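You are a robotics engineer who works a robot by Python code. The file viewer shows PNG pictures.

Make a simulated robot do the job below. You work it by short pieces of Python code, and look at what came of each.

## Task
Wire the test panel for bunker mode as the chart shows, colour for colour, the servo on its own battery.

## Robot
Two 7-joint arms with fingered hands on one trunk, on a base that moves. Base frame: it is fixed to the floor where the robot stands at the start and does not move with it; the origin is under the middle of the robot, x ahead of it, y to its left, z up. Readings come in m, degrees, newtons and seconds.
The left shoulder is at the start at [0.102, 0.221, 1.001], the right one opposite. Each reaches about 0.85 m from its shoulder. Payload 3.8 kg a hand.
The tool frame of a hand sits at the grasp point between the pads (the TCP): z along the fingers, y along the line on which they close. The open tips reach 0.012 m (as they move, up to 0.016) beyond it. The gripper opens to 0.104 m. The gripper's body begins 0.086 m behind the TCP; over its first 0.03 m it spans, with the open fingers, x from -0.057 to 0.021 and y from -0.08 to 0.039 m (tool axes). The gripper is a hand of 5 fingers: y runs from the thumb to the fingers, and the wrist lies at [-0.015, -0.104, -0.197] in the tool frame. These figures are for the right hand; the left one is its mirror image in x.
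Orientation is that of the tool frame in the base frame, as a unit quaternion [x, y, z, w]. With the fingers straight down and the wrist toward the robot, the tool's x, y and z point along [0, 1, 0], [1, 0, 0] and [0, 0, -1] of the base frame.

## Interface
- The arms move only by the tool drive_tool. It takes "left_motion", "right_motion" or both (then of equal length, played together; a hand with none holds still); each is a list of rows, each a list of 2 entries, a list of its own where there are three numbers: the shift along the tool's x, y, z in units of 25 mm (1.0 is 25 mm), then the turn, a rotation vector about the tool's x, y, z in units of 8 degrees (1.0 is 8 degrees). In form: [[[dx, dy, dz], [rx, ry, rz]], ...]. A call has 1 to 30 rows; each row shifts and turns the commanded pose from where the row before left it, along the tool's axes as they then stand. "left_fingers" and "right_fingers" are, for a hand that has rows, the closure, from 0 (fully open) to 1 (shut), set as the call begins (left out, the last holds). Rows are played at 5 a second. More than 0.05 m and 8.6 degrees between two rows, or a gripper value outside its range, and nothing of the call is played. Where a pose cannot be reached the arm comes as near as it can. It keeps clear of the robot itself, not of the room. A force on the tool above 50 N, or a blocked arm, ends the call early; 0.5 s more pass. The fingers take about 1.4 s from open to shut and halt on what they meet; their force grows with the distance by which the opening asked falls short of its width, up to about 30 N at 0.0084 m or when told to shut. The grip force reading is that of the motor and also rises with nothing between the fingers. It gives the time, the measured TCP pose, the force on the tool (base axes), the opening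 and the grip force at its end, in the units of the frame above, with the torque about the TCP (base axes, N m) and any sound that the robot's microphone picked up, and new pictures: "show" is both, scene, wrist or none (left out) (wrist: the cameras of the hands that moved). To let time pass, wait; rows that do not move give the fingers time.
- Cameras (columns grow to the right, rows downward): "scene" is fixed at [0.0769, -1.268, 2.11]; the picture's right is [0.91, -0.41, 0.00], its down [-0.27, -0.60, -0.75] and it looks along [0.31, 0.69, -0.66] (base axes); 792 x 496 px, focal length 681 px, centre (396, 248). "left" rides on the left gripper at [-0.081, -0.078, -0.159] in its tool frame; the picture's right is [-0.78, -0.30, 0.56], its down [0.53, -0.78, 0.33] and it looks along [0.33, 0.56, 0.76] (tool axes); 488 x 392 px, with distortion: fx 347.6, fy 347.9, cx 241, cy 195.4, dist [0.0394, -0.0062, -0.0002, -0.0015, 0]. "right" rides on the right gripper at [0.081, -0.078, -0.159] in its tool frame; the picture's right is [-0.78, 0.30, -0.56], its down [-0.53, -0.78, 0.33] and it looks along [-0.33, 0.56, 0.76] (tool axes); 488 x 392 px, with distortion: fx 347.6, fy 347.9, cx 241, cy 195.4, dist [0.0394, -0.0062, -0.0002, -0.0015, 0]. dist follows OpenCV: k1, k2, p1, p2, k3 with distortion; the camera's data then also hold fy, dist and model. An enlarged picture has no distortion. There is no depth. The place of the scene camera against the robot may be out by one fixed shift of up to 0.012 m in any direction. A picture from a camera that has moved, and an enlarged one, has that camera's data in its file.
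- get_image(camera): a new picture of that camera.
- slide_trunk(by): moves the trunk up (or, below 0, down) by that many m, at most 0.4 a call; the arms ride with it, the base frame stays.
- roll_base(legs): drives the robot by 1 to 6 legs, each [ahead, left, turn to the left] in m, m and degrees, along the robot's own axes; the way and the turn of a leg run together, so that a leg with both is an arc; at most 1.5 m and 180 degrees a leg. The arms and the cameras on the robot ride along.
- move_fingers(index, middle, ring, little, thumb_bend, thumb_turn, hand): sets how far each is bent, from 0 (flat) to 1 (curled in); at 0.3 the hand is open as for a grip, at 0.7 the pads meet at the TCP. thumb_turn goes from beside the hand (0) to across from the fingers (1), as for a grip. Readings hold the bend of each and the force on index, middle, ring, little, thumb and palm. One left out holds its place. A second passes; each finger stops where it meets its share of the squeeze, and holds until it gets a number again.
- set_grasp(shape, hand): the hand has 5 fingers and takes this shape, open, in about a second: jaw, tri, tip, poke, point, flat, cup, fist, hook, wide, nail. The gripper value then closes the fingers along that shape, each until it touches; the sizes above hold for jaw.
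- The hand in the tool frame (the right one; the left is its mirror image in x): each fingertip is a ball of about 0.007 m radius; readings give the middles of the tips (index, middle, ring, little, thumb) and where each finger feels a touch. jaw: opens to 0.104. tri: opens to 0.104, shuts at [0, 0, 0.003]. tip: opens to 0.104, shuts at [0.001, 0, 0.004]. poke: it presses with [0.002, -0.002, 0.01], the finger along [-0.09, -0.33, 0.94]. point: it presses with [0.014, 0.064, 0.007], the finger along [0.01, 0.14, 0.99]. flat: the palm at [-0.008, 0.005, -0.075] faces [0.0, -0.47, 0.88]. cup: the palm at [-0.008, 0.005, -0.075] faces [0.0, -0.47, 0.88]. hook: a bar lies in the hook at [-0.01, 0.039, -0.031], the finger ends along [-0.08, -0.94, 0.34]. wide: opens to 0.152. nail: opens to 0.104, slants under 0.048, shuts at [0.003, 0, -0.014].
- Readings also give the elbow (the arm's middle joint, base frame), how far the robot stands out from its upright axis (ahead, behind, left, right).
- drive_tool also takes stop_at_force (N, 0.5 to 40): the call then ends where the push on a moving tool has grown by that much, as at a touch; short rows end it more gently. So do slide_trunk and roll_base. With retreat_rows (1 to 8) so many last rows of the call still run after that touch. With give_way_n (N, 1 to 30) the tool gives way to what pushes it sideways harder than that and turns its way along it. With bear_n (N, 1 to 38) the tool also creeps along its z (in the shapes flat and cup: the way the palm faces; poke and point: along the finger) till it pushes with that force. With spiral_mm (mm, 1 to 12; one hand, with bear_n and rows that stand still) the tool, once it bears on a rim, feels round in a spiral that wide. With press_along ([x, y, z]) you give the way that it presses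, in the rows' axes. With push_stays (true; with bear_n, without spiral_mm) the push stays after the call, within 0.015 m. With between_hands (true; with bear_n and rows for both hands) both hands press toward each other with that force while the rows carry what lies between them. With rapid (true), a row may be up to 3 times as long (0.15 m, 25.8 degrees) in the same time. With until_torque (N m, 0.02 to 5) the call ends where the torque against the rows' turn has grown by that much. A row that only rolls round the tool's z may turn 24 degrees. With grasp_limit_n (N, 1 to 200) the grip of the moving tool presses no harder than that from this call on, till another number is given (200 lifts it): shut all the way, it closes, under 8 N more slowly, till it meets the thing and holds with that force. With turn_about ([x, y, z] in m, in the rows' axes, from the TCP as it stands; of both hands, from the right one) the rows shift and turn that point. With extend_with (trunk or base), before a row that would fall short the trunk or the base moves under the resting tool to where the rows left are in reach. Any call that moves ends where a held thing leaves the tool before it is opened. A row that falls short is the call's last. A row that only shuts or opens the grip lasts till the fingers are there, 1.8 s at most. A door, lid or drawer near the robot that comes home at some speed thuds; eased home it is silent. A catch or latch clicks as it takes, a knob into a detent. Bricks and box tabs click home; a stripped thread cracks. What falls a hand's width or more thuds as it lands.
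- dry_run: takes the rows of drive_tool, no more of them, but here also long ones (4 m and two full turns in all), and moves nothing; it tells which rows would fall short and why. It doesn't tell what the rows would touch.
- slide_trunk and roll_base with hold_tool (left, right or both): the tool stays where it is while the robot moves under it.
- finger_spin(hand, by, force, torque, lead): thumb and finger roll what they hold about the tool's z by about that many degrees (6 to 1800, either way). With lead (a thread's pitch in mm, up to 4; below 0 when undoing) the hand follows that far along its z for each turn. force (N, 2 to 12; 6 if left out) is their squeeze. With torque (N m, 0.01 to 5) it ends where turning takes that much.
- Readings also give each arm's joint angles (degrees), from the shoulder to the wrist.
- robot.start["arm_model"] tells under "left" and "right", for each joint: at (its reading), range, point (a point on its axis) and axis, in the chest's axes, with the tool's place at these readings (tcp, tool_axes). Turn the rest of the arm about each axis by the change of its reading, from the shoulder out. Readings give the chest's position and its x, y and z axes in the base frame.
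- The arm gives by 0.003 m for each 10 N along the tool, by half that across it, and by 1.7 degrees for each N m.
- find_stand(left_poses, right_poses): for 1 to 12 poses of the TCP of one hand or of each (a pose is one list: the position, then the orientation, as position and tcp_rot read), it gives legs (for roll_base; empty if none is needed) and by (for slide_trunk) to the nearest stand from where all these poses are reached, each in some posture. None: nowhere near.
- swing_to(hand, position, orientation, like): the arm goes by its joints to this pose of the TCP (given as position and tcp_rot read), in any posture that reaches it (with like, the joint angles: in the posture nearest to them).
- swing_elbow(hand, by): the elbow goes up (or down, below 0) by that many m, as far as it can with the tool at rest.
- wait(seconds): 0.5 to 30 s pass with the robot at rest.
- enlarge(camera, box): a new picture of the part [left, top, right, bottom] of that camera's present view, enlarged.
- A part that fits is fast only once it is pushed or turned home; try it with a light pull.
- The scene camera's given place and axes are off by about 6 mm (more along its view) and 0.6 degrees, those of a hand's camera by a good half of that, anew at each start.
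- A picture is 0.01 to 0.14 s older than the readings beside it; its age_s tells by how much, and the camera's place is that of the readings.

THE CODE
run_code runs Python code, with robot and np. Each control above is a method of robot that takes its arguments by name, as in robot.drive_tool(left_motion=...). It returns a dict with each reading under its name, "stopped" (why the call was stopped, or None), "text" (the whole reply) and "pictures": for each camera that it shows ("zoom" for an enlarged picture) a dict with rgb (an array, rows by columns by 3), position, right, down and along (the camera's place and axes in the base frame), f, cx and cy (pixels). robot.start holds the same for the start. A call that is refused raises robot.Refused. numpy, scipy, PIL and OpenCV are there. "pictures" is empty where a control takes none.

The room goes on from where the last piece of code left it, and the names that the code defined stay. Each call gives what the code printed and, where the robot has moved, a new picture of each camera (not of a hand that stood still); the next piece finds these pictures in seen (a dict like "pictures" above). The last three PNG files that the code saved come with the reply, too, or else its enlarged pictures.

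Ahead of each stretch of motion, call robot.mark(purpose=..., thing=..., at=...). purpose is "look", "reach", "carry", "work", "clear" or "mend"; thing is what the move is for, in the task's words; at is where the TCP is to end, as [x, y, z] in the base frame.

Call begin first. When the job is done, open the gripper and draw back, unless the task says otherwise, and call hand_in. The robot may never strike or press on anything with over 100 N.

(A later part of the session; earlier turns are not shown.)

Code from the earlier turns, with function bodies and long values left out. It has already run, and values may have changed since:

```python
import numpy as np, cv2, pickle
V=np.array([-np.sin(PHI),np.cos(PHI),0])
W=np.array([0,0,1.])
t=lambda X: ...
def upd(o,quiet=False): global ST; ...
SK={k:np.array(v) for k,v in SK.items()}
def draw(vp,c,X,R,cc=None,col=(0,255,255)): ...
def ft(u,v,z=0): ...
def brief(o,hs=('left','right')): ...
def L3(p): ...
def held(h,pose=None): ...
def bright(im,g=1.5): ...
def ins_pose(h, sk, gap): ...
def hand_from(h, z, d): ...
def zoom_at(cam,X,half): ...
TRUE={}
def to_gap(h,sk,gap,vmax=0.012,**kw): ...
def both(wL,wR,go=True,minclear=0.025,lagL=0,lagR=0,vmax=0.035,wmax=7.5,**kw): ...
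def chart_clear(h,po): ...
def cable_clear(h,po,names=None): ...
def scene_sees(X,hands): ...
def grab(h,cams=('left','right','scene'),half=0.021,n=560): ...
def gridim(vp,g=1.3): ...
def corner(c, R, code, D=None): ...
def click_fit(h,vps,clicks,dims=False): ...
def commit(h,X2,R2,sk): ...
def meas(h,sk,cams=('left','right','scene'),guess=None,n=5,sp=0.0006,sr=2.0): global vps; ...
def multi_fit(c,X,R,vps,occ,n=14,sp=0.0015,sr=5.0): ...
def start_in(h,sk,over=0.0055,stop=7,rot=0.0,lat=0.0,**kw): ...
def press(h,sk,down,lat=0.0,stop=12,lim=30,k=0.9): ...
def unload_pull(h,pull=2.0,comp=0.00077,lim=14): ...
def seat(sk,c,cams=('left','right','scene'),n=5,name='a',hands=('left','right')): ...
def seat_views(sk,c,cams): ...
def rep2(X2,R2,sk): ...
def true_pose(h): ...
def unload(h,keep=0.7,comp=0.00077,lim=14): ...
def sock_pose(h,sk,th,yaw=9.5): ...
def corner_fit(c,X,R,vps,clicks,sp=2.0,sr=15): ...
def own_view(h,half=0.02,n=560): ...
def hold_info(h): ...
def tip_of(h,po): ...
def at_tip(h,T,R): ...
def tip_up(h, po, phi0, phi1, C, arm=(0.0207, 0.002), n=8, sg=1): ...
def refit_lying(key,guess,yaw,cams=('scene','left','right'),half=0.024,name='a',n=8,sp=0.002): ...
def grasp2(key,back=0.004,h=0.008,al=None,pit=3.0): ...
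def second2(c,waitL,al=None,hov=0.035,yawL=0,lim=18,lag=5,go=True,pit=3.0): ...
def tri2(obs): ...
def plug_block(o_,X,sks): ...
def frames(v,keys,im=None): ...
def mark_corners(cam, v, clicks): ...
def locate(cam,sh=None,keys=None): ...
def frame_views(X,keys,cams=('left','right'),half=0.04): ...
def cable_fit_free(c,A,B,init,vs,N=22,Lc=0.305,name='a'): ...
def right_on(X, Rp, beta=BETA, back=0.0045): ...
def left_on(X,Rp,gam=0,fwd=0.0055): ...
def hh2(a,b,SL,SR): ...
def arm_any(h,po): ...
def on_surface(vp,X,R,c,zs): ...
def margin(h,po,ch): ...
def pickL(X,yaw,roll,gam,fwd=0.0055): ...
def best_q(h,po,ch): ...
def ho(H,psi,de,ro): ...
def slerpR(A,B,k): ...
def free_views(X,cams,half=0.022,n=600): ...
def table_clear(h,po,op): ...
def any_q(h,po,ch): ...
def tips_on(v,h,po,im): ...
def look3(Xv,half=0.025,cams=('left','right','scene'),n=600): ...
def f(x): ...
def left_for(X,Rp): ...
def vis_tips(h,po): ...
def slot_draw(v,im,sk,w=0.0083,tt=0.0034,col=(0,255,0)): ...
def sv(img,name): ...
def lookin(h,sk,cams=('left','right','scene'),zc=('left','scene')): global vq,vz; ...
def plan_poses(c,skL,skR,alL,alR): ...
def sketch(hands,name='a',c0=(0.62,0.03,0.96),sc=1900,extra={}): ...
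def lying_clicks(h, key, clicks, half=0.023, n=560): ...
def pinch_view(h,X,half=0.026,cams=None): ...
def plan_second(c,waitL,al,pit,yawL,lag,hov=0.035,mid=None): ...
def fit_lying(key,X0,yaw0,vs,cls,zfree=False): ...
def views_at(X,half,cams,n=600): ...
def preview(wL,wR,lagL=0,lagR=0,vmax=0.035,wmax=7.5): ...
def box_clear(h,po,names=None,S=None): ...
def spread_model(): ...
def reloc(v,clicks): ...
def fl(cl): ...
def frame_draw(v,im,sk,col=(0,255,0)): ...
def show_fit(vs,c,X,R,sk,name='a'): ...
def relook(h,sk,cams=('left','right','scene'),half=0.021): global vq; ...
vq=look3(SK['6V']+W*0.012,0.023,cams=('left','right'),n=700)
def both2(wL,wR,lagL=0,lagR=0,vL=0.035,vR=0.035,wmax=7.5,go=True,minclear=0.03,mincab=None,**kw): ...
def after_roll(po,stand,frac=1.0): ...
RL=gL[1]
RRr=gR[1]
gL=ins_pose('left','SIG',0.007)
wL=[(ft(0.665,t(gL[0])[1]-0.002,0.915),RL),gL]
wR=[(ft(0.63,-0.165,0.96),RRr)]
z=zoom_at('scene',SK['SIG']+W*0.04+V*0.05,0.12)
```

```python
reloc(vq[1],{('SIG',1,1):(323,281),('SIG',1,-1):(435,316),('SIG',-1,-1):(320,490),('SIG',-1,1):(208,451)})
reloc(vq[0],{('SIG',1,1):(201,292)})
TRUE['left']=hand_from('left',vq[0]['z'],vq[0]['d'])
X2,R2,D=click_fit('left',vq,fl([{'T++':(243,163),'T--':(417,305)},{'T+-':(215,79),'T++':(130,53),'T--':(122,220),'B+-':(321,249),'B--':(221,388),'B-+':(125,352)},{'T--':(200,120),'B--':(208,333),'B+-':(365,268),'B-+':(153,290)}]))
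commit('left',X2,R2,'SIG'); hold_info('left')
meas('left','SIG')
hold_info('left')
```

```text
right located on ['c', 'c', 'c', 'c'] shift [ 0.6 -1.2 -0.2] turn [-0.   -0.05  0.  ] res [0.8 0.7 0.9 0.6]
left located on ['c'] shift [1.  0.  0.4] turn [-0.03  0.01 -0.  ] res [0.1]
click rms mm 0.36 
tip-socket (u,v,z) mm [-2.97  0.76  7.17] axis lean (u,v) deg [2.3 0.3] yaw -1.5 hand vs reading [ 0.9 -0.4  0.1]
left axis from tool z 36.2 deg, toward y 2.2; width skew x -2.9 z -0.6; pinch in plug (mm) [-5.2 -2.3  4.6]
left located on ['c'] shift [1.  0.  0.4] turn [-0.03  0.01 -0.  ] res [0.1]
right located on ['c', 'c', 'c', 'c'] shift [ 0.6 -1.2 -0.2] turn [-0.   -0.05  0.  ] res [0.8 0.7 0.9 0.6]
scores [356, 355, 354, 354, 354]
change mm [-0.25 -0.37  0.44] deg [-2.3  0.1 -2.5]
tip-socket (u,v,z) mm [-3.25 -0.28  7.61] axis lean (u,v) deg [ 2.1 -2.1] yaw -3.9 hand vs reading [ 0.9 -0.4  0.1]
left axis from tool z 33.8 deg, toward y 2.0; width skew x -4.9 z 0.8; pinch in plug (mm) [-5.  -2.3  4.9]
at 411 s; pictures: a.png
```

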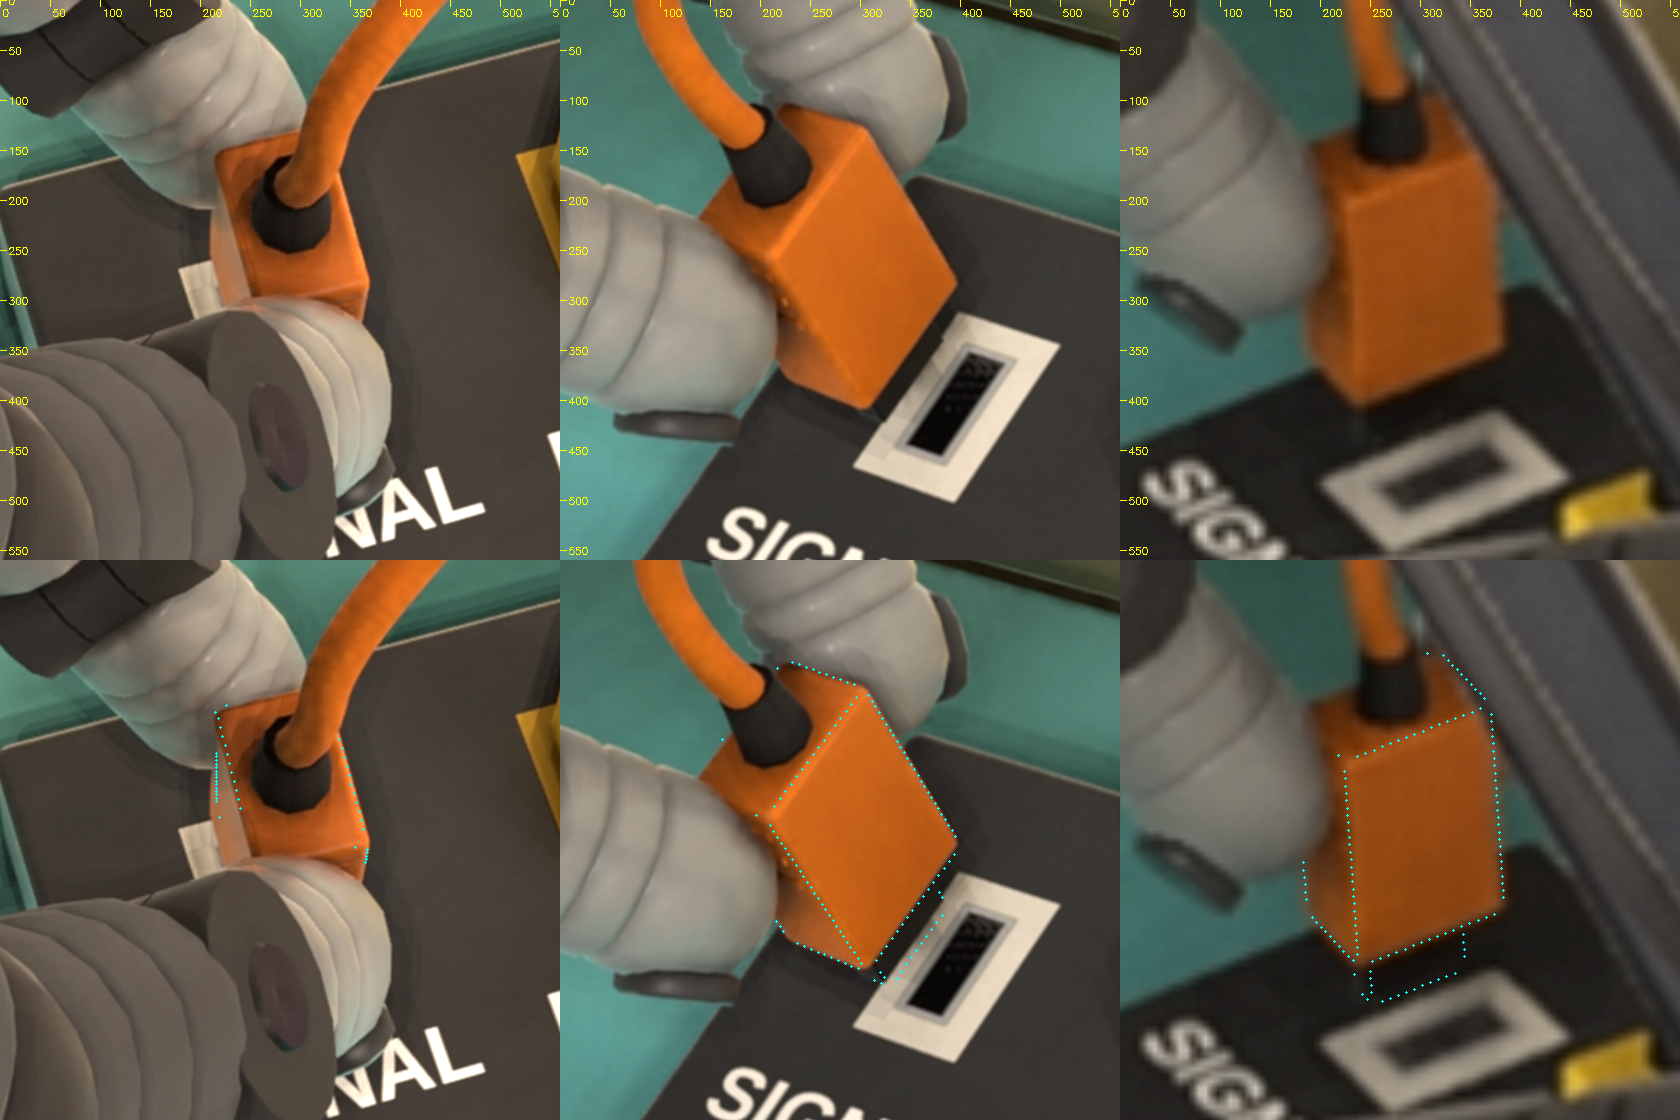

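```python
o=to_gap('left','SIG',0.0015,vmax=0.004,stop_at_force=4)
relook('left','SIG')
```

```text
t 412.2 stopped None
  left p [0.6796, 0.1278, 0.9033] F [0.1, 0.0, 1.0] T [0.03, 0.0, 0.0] w 0.0025 gf 5.3 ff [6.9, 0.1, 0.1, 0.1, 6.9, 0.0]
     q [40.7, 35.9, -42.6, 81.2, 55.3, -46.0, 41.0] elbow(t) [0.28 0.25 1.07] tips [-0.0021, 0.0096, 0.0056] [-0.0003, -0.013, 0.0043]
  extra {'left_touch': [[-0.0009, 0.0051, 0.0057], None, None, None, [0.0001, -0.0074, 0.0041]], 'right_touch': [[0.0012, 0.0064, 0.005], None, None, None, [0.0, -0.0067, 0.0031]], "left joints allow a turn about the tool's z of": [70.0, -100.0]}
left NOT located
right NOT located
tip-socket (u,v,z) mm [ 0.85 -0.88  1.24] axis lean (u,v) deg [-0.   0.3] yaw 0.0 hand vs reading [-0.1 -0.5 -0.2]
at 412 s; pictures: scene, left, a.png
```

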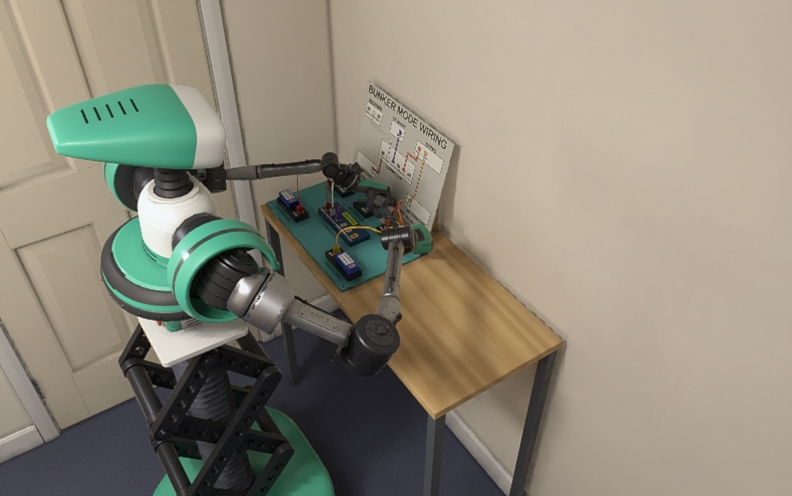

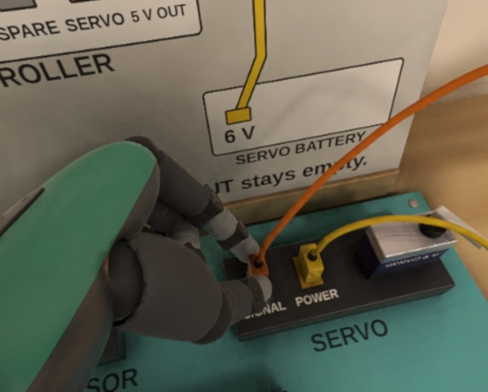

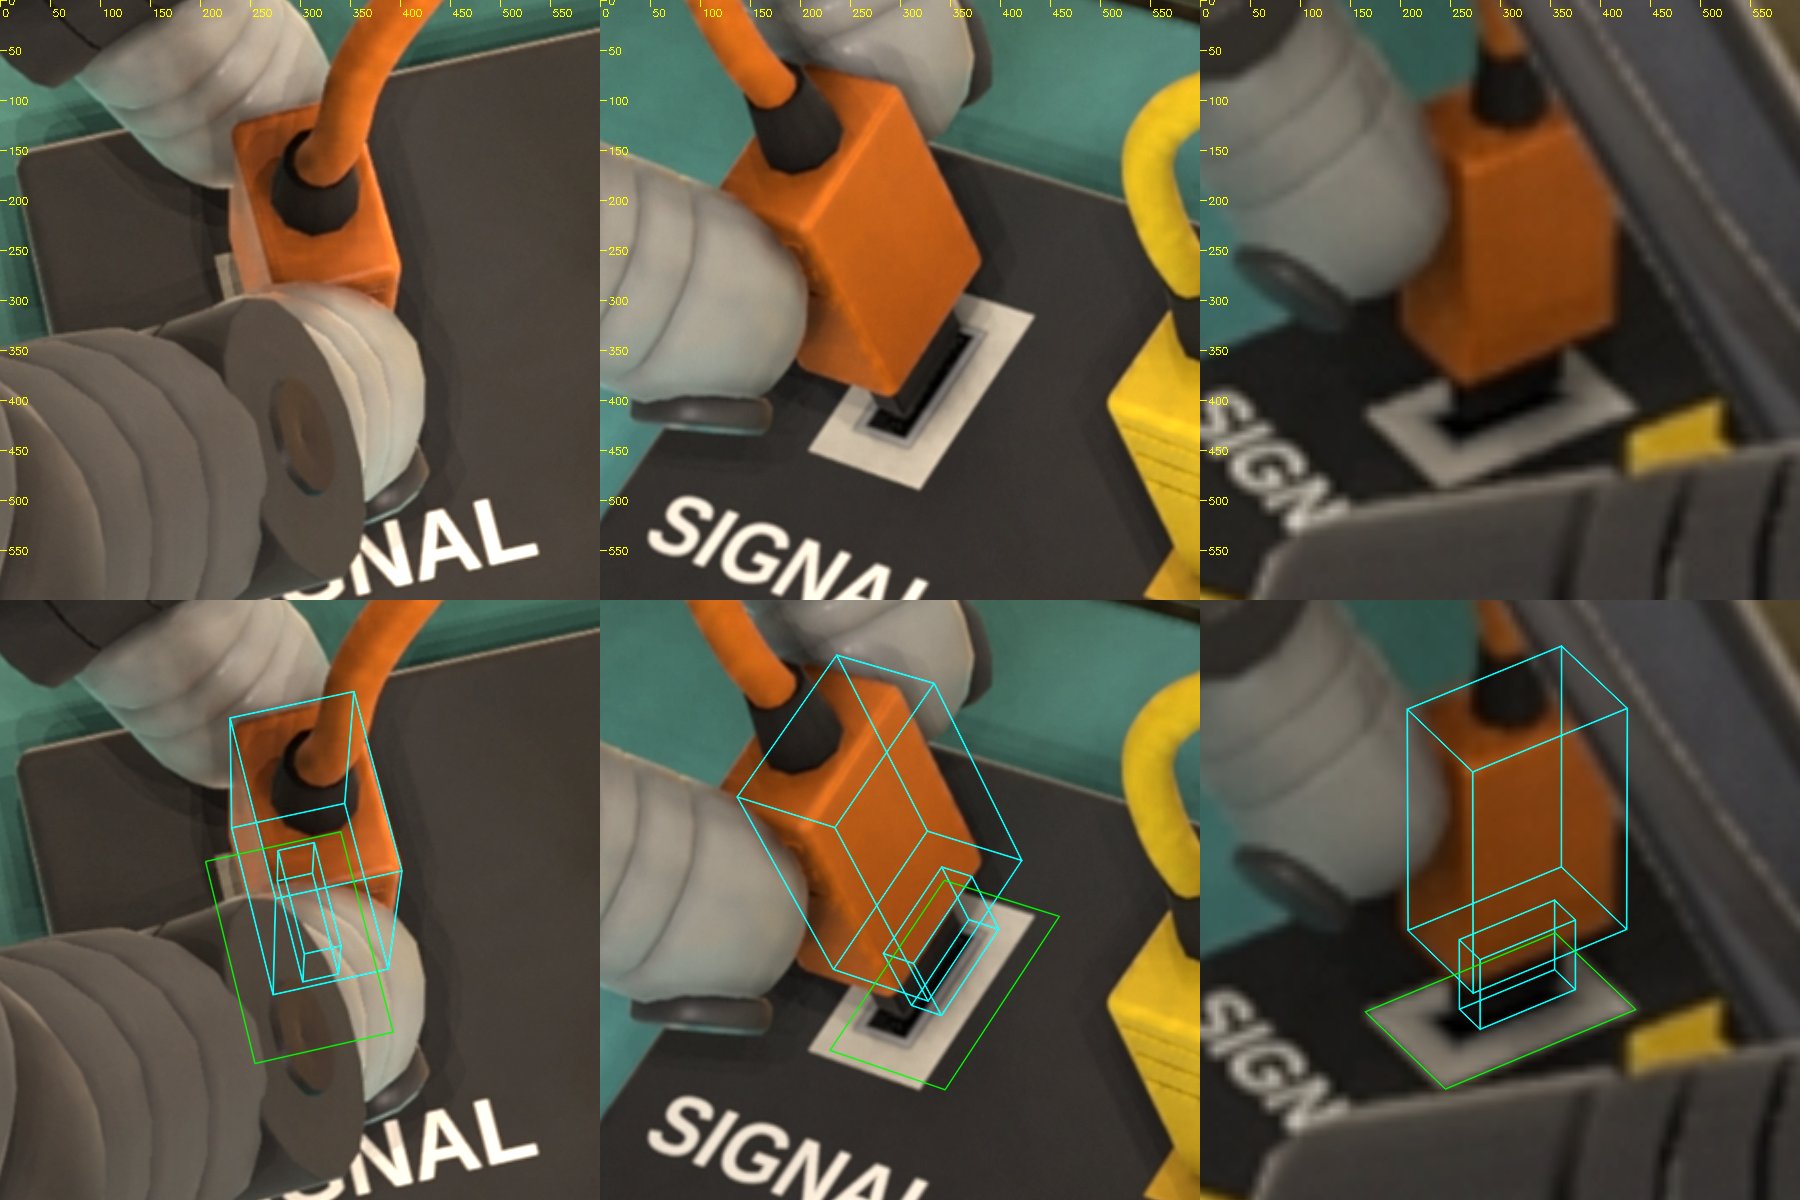

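```python
reloc(vq[1],{('SIG',1,-1):(435,316),('SIG',-1,-1):(320,490),('SIG',-1,1):(208,451)})
reloc(vq[0],{('SIG',1,1):(215,256)})
TRUE['left']=hand_from('left',vq[0]['z'],vq[0]['d'])
X2,R2,D=click_fit('left',vq,fl([{'T++':(232,125),'T--':(401,267)},{'T+-':(297,83),'T++':(207,64),'T--':(203,228),'B+-':(382,262),'B--':(295,397),'B-+':(198,368)},{'T--':(265,168),'B--':(267,387),'B+-':(416,322),'B-+':(203,335)}]))
commit('left',X2,R2,'SIG'); hold_info('left')
meas('left','SIG',n=7)
hold_info('left')
c,X,R=held('left',TRUE['left'])
vz=look3(SK['SIG']+W*0.002,0.010,cams=('right','scene'),n=800)
sv(np.vstack([np.hstack([gridim(v,1.9) for v in vz]),np.hstack([frame_draw(v,bright(draw(v,c,X,R),1.6),'SIG') for v in vz])]),'b')
```

```text
right located on ['c', 'c', 'c'] shift [ 0.6 -1.2 -0.3] turn [ 0.   -0.06 -0.01] res [0.4 0.6 0.9]
left located on ['c'] shift [-0.2  0.7 -0.1] turn [ 0.01  0.02 -0.  ] res [0.1]
click rms mm 0.18 
tip-socket (u,v,z) mm [ 0.55 -0.14  1.12] axis lean (u,v) deg [-0.2  0.4] yaw 1.3 hand vs reading [-0.3  0.2 -0.4]
left axis from tool z 33.9 deg, toward y 1.9; width skew x -3.7 z 0.2; pinch in plug (mm) [-5.  -2.5  4.9]
left located on ['c'] shift [-0.2  0.7 -0.1] turn [ 0.01  0.02 -0.  ] res [0.1]
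right located on ['c', 'c', 'c'] shift [ 0.6 -1.2 -0.3] turn [ 0.   -0.06 -0.01] res [0.4 0.6 0.9]
scores [276, 276, 274, 274, 266, 263, 262]
change mm [-0.28 -0.31  0.36] deg [-2.   0.7 -1.4]
tip-socket (u,v,z) mm [ 0.06 -1.    1.49] axis lean (u,v) deg [-0.9 -1.6] yaw -0.1 hand vs reading [-0.3  0.2 -0.4]
left axis from tool z 32.0 deg, toward y 1.0; width skew x -4.5 z 1.6; pinch in plug (mm) [-4.8 -2.6  5.1]
right located on ['c', 'c', 'c'] shift [ 0.6 -1.2 -0.3] turn [ 0.   -0.06 -0.01] res [0.4 0.6 0.9]
at 412 s; pictures: a.png, b.png
```

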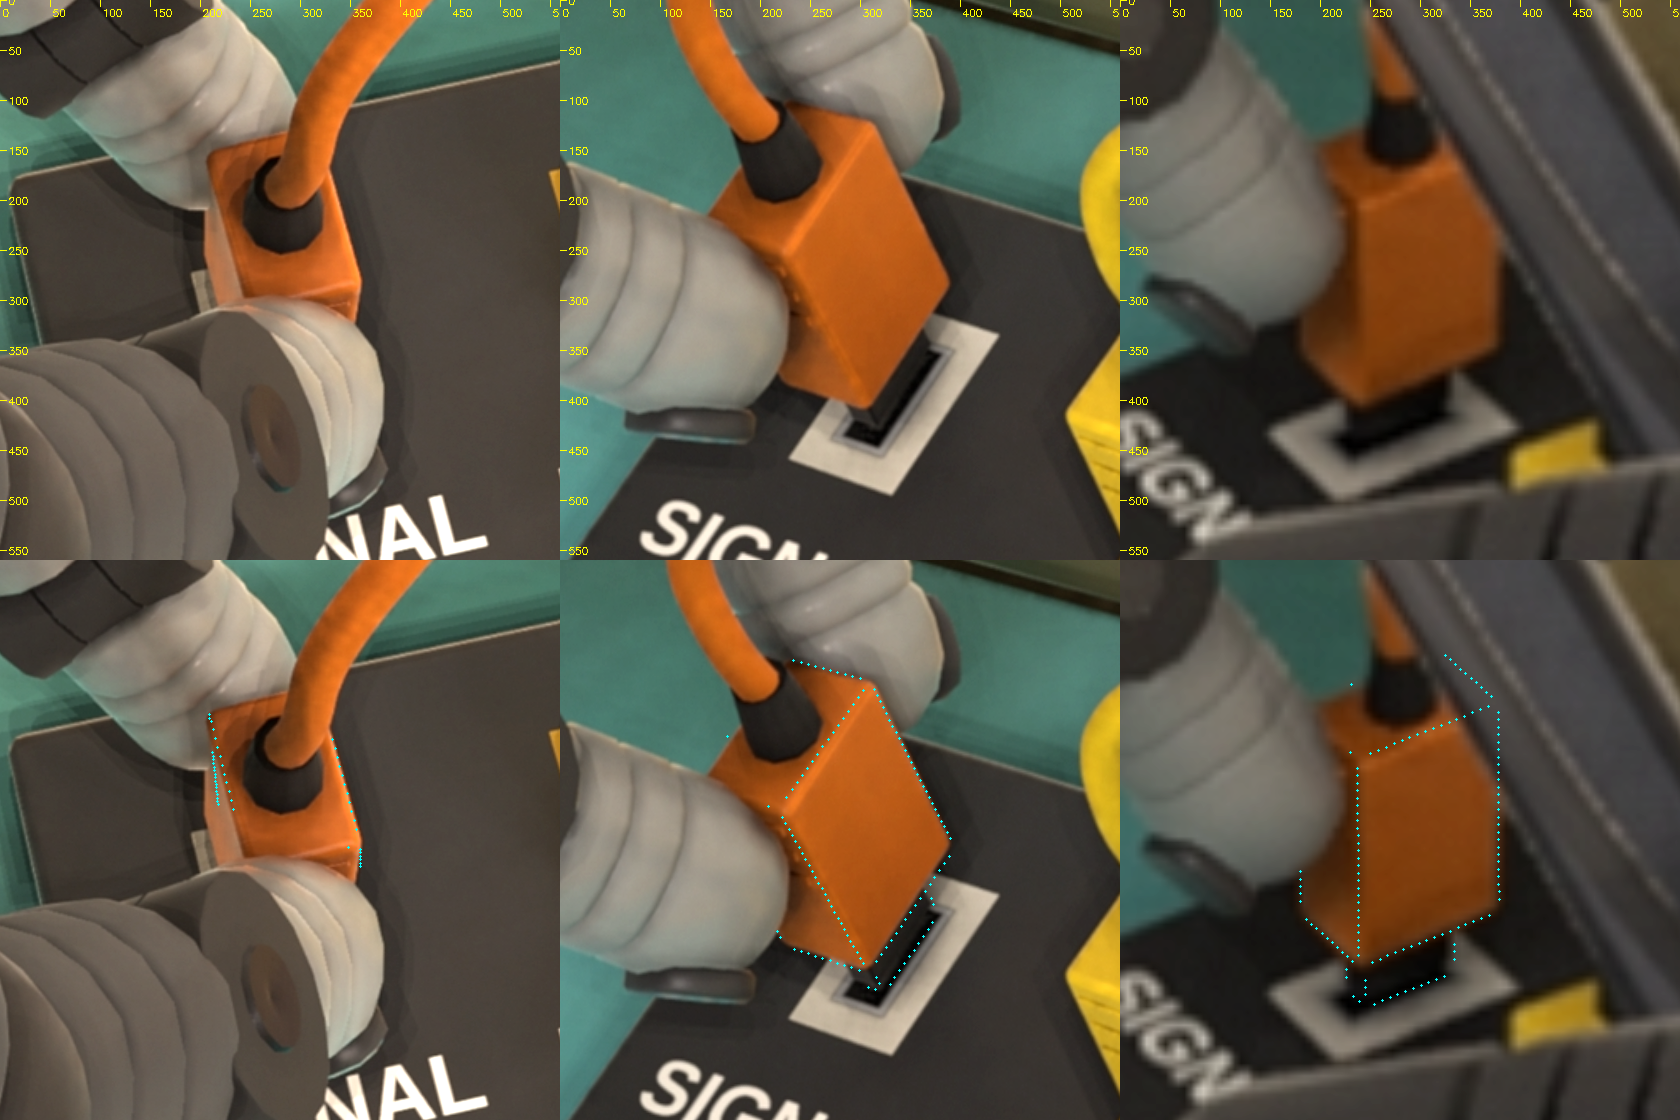

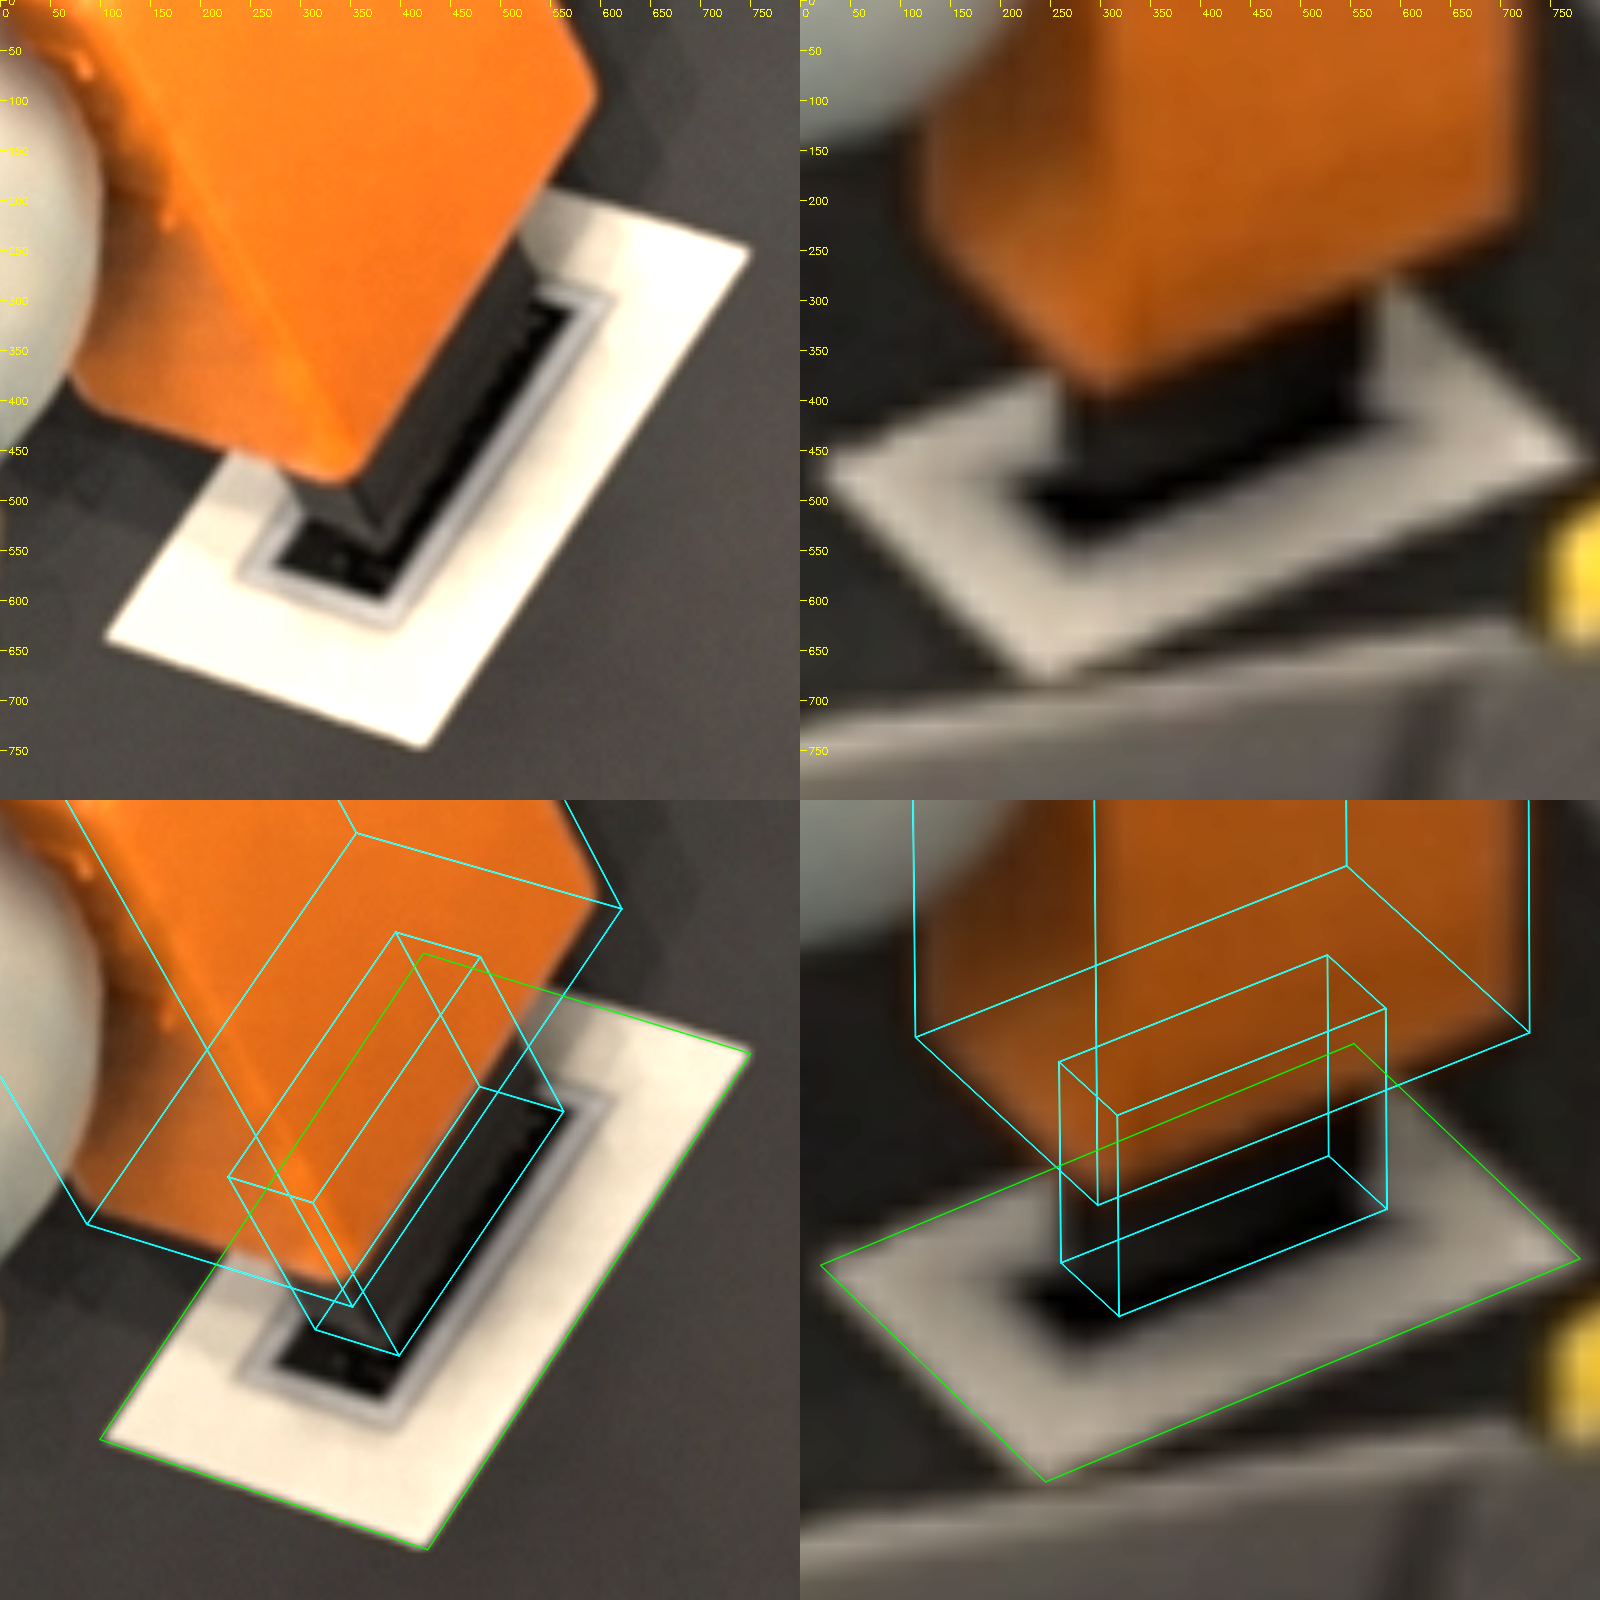

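```python
cl=fl([{'T++':(232,125),'T--':(401,267)},{'T+-':(297,83),'T++':(207,64),'T--':(203,228),'B+-':(382,262),'B--':(295,397),'B-+':(198,368)},{'T--':(265,168),'B--':(267,387),'B+-':(416,322),'B-+':(203,335)},
 {'N--':(383,552),'N-+':(305,522),'N+-':(542,290),'B--':(348,488),'B+-':(603,95),'B-+':(83,408)},{'N-+':(258,455),'N+-':(570,398),'B--':(305,402),'B+-':(718,218),'B-+':(120,235)}])
for dims in (True,False):
    X2,R2,D=click_fit('left',vq+vz,cl,dims=dims)
    tip=X2+R2[:,0]*(D['L']/2+D['tl']); print((t(tip-SK['SIG'])*1e3).round(2),np.degrees(t(R2[:,0])[:2]).round(1))
commit('left',X2,R2,'SIG'); hold_info('left')
c,X,R=held('left',TRUE['left'])
sv(np.hstack([slot_draw(v,bright(draw(v,c,X,R),1.6),'SIG',0.0086,0.0032,(0,255,0)) for v in vz]),'b')
show_fit(vq,c,X,R,'SIG','a')
```

```text
click rms mm 0.14 {'L': np.float64(19.8), 'w': np.float64(12.9), 't': np.float64(8.2), 'tl': np.float64(6.3), 'tw': np.float64(8.1), 'tt': np.float64(2.4)}
[ 0.48 -0.09  1.04] [-0.5  0.4]
click rms mm 0.15 
[ 0.48 -0.07  1.06] [-0.4  0.5]
tip-socket (u,v,z) mm [ 0.48 -0.07  1.06] axis lean (u,v) deg [-0.4  0.5] yaw 1.5 hand vs reading [-0.3  0.2 -0.4]
left axis from tool z 34.0 deg, toward y 1.7; width skew x -3.4 z 0.3; pinch in plug (mm) [-5.1 -2.5  4.8]
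at 412 s; pictures: b.png, a.png
```

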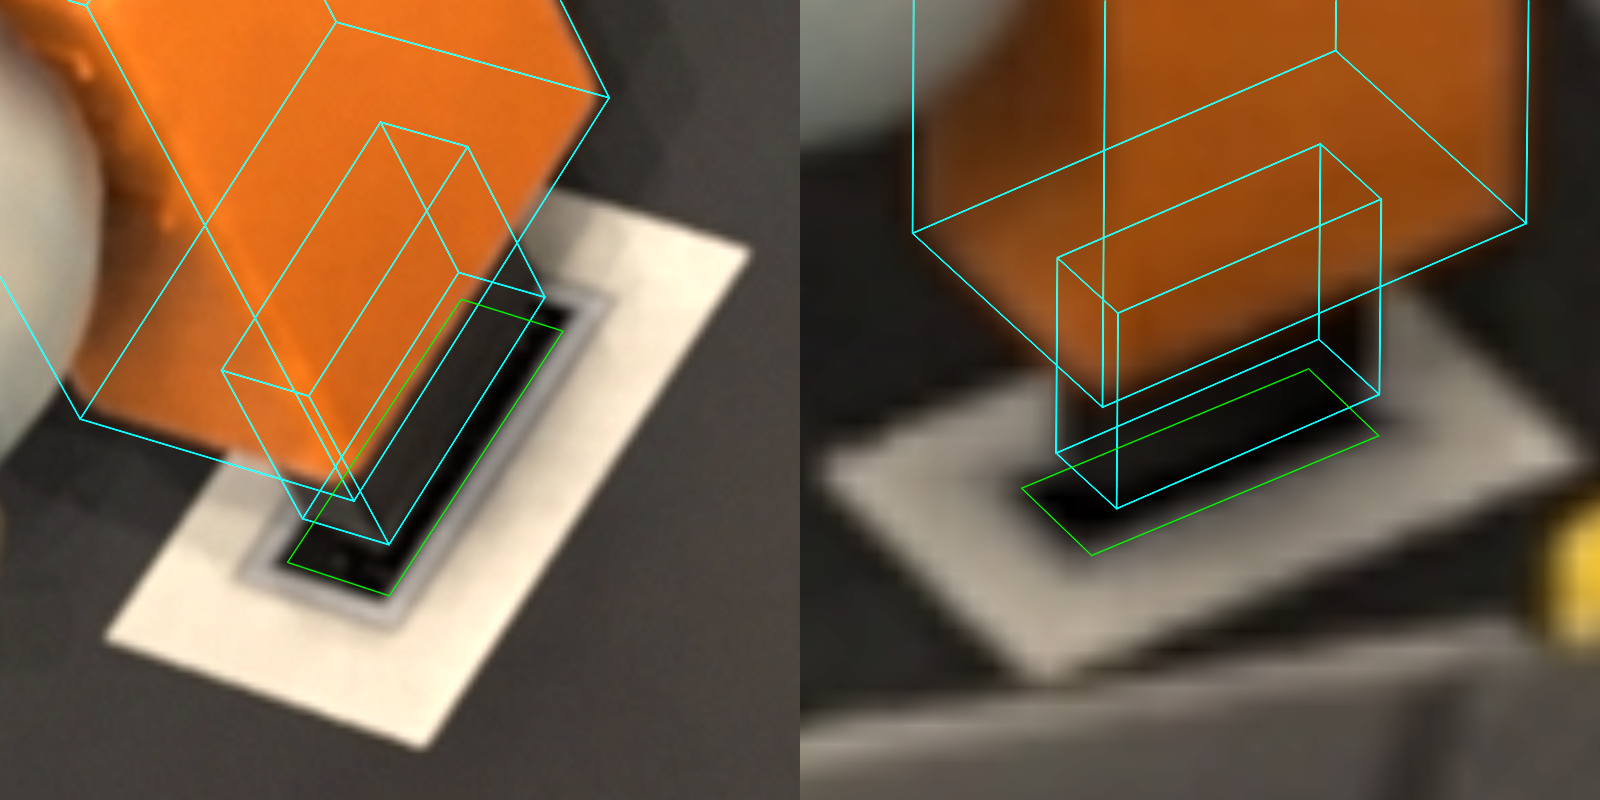

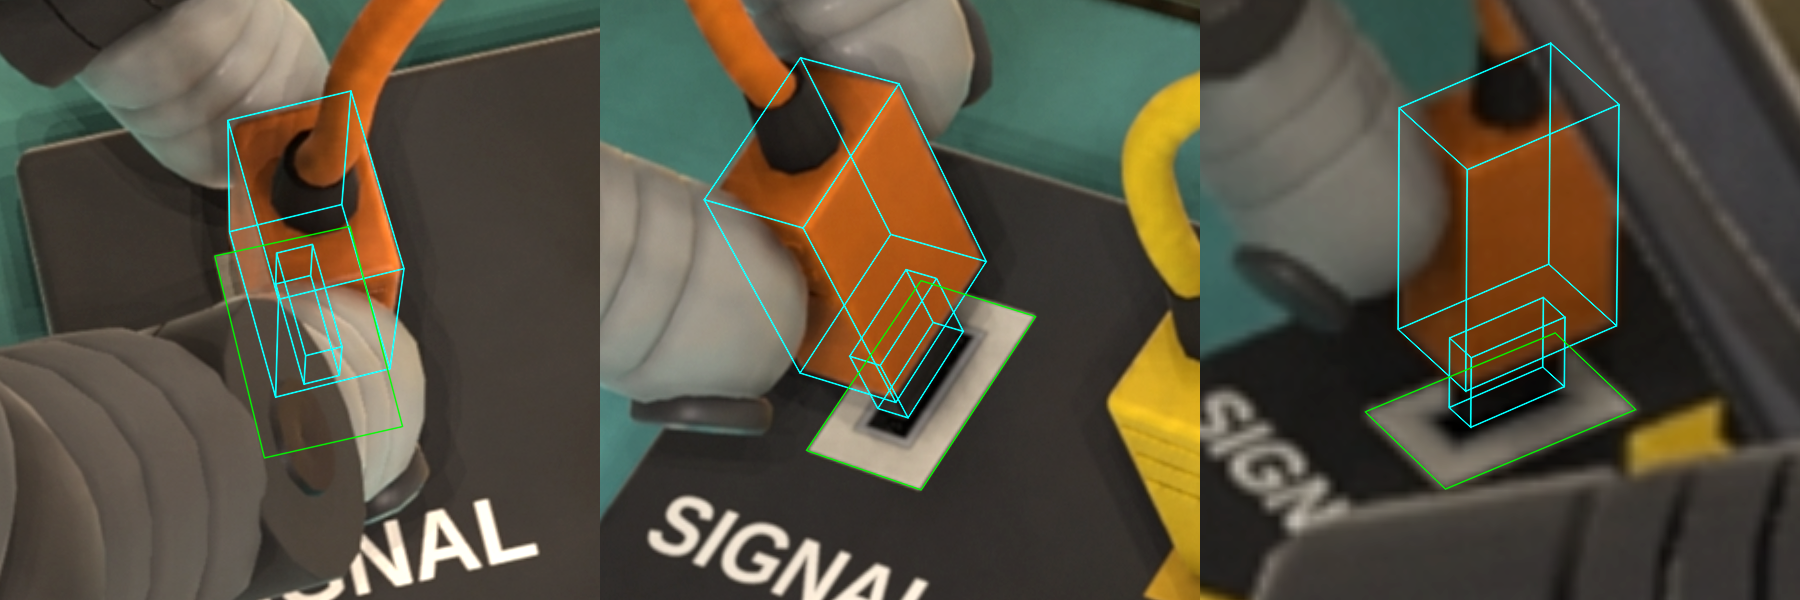

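```python
robot.mark(purpose='work',thing='press the orange plug into the servo SIGNAL socket',at=L3(ins_pose('left','SIG',-0.006)[0]))
o=start_in('left','SIG',over=0.0055,stop=6,lat=-0.05)
relook('left','SIG')
```

```text
t 414.3 stopped None
  left p [0.6794, 0.1273, 0.8991] F [-3.4, 0.4, 4.0] T [0.02, 0.1, 0.04] w 0.0021 gf 12.3 ff [10.9, 0.1, 0.0, 0.0, 13.6, 0.0]
     q [40.4, 35.7, -42.7, 80.6, 55.4, -45.4, 40.5] elbow(t) [0.28 0.25 1.07] tips [-0.0054, 0.0094, 0.0049] [-0.0011, -0.0141, 0.0034]
  extra {'left_touch': [[-0.005, 0.004, 0.0041], None, None, None, [-0.0008, -0.0082, 0.0039]], 'right_touch': [[0.0008, 0.0061, 0.0049], None, None, None, [-0.0002, -0.0071, 0.003]], "left joints allow a turn about the tool's z of": [70.0, -100.0]}
left NOT located
right NOT located
tip-socket (u,v,z) mm [-0.02  1.43 -3.71] axis lean (u,v) deg [-0.5  0.6] yaw 1.6 hand vs reading [-0.3  2.1 -0.5]
at 415 s; pictures: scene, left, a.png
```

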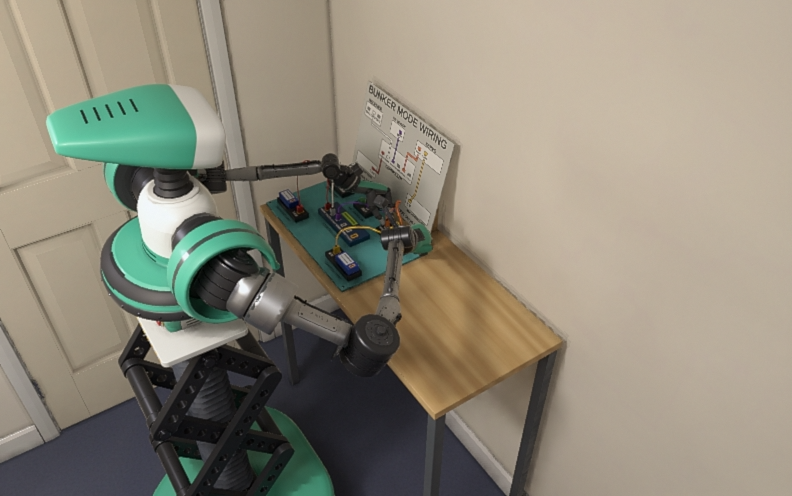

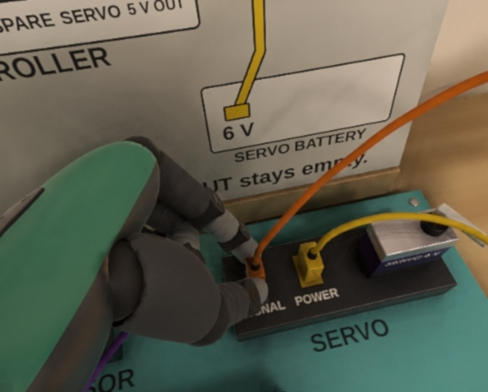

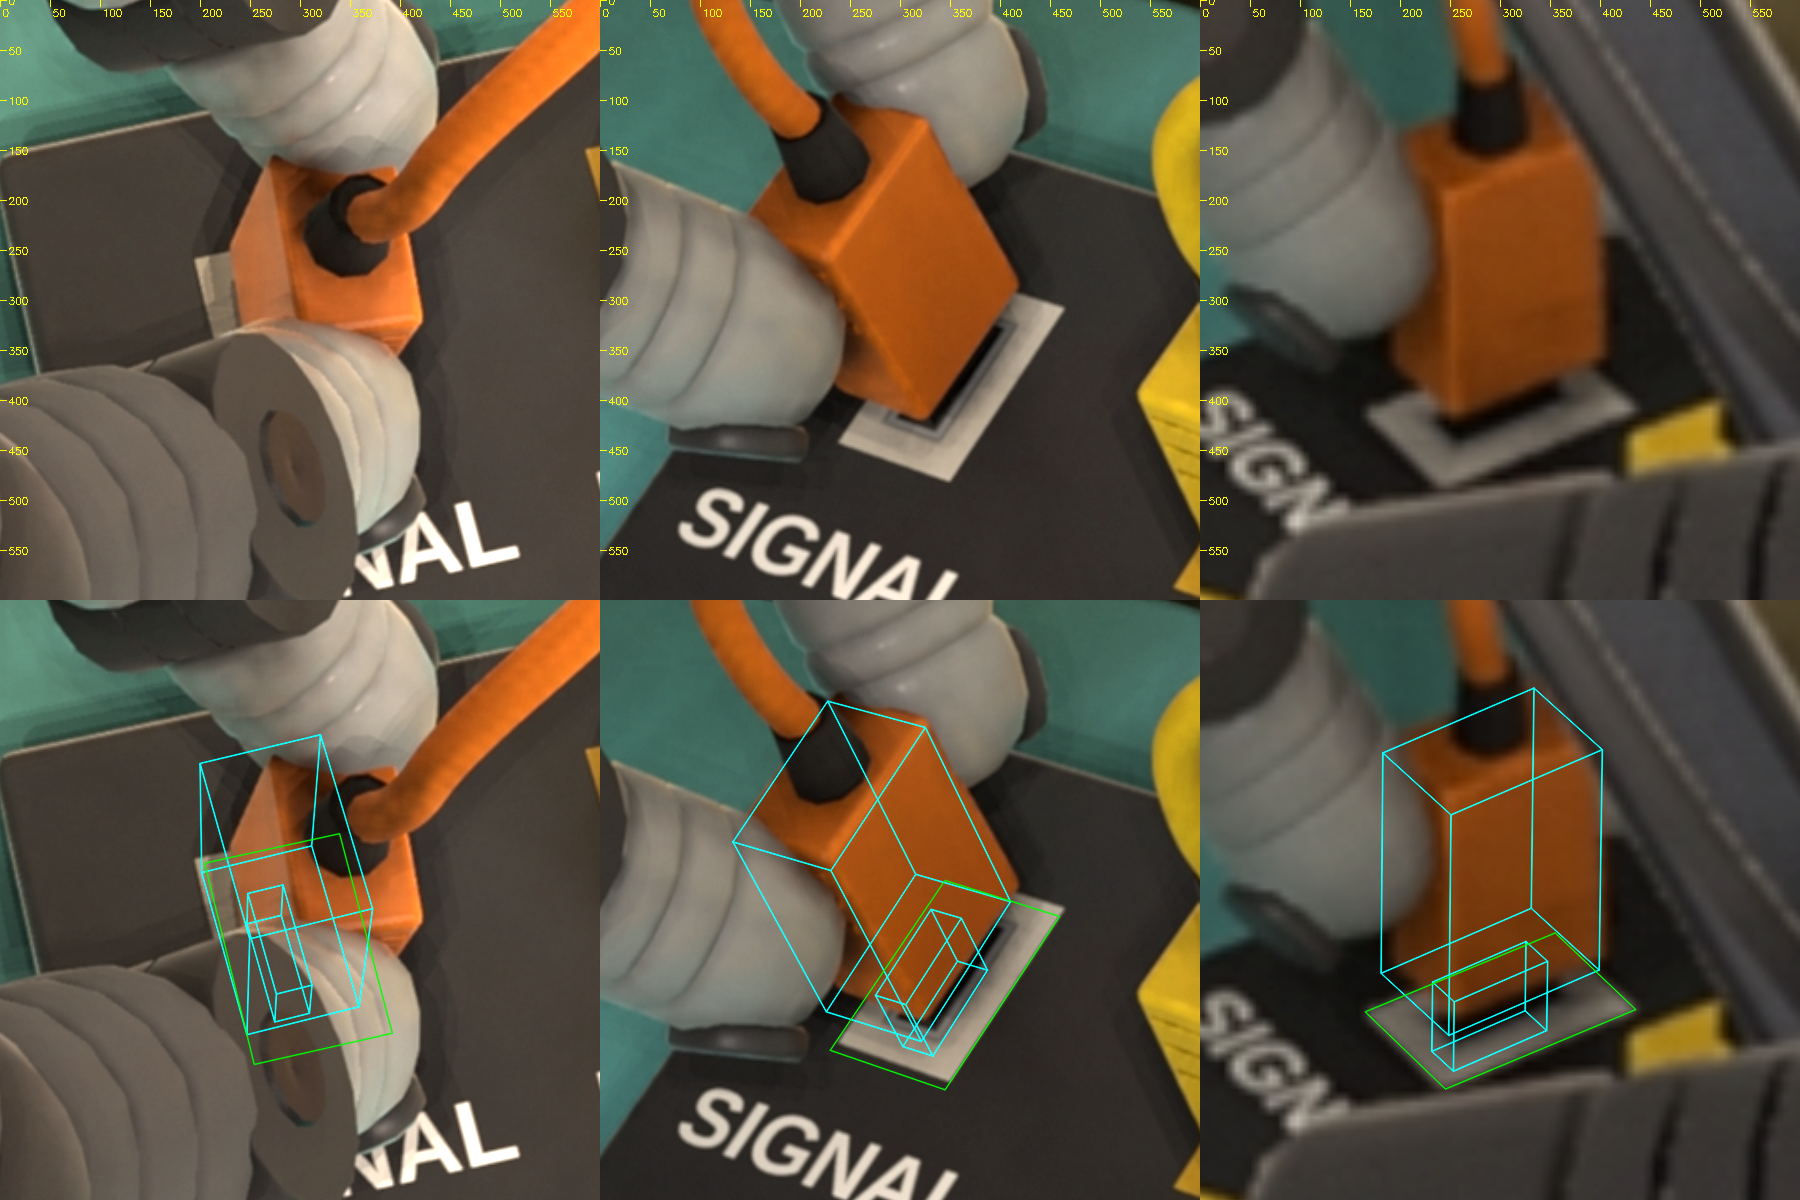

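```python
reloc(vq[1],{('SIG',1,-1):(464,308),('SIG',-1,-1):(350,481),('SIG',-1,1):(238,442)})
reloc(vq[0],{('SIG',1,1):(195,259)})
TRUE['left']=hand_from('left',vq[0]['z'],vq[0]['d'])
X2,R2,D=click_fit('left',vq,fl([{'T++':(271,157),'T+-':(394,167),'T--':(423,320),'B++':(230,243)},{'T+-':(325,117),'T++':(237,95),'T--':(228,255),'B+-':(420,286),'B--':(330,421),'B-+':(237,388)},{'T--':(245,187),'B--':(252,421),'B+-':(407,358),'B-+':(193,367)}]))
commit('left',X2,R2,'SIG'); hold_info('left')
c,X,R=held('left',TRUE['left']); show_fit(vq,c,X,R,'SIG','a')
vz=look3(SK['SIG']+W*0.002,0.010,cams=('right','scene'),n=800); sv(np.hstack([gridim(v,1.7) for v in vz]),'b')
o=upd(robot.wait(seconds=0.5),True); brief(o,['left'])
```

```text
right located on ['c', 'c', 'c'] shift [-0.7 -0.2 -0. ] turn [0.03 0.01 0.01] res [0.6 0.4 1.2]
left located on ['c'] shift [0.4 1.  0.1] turn [-0.    0.03 -0.01] res [0.1]
click rms mm 0.69 
tip-socket (u,v,z) mm [-0.47 -1.13 -0.54] axis lean (u,v) deg [2.4 0.1] yaw -2.8 hand vs reading [ 0.1  3.2 -0.5]
left axis from tool z 33.2 deg, toward y 4.5; width skew x -8.6 z 0.3; pinch in plug (mm) [-1.8 -3.7  8.6]
right located on ['c', 'c', 'c'] shift [-0.7 -0.2 -0. ] turn [0.03 0.01 0.01] res [0.6 0.4 1.2]
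t 415.9 stopped None
  left p [0.6798, 0.1265, 0.9007] F [-0.2, -1.0, 4.3] T [0.0, 0.01, -0.01] w 0.0016 gf 11.7 ff [14.2, 0.0, 0.1, 0.0, 14.2, 0.0]
     q [40.5, 35.6, -42.7, 80.5, 55.4, -45.3, 40.5] elbow(t) [0.28 0.25 1.07] tips [-0.0024, 0.0079, 0.0049] [0.0016, -0.013, 0.003]
  extra {'left_mean force': [-0.23, -0.92, 4.46], 'left_touch': [[-0.0019, 0.0041, 0.0046], None, None, None, [0.0014, -0.0075, 0.0035]], 'right_mean force': [0.11, 0.24, 0.1], 'right_touch': [[0.0013, 0.0068, 0.0048], None, None, None, [0.0, -0.0075, 0.0032]]}
at 416 s; pictures: scene, a.png, b.png
```

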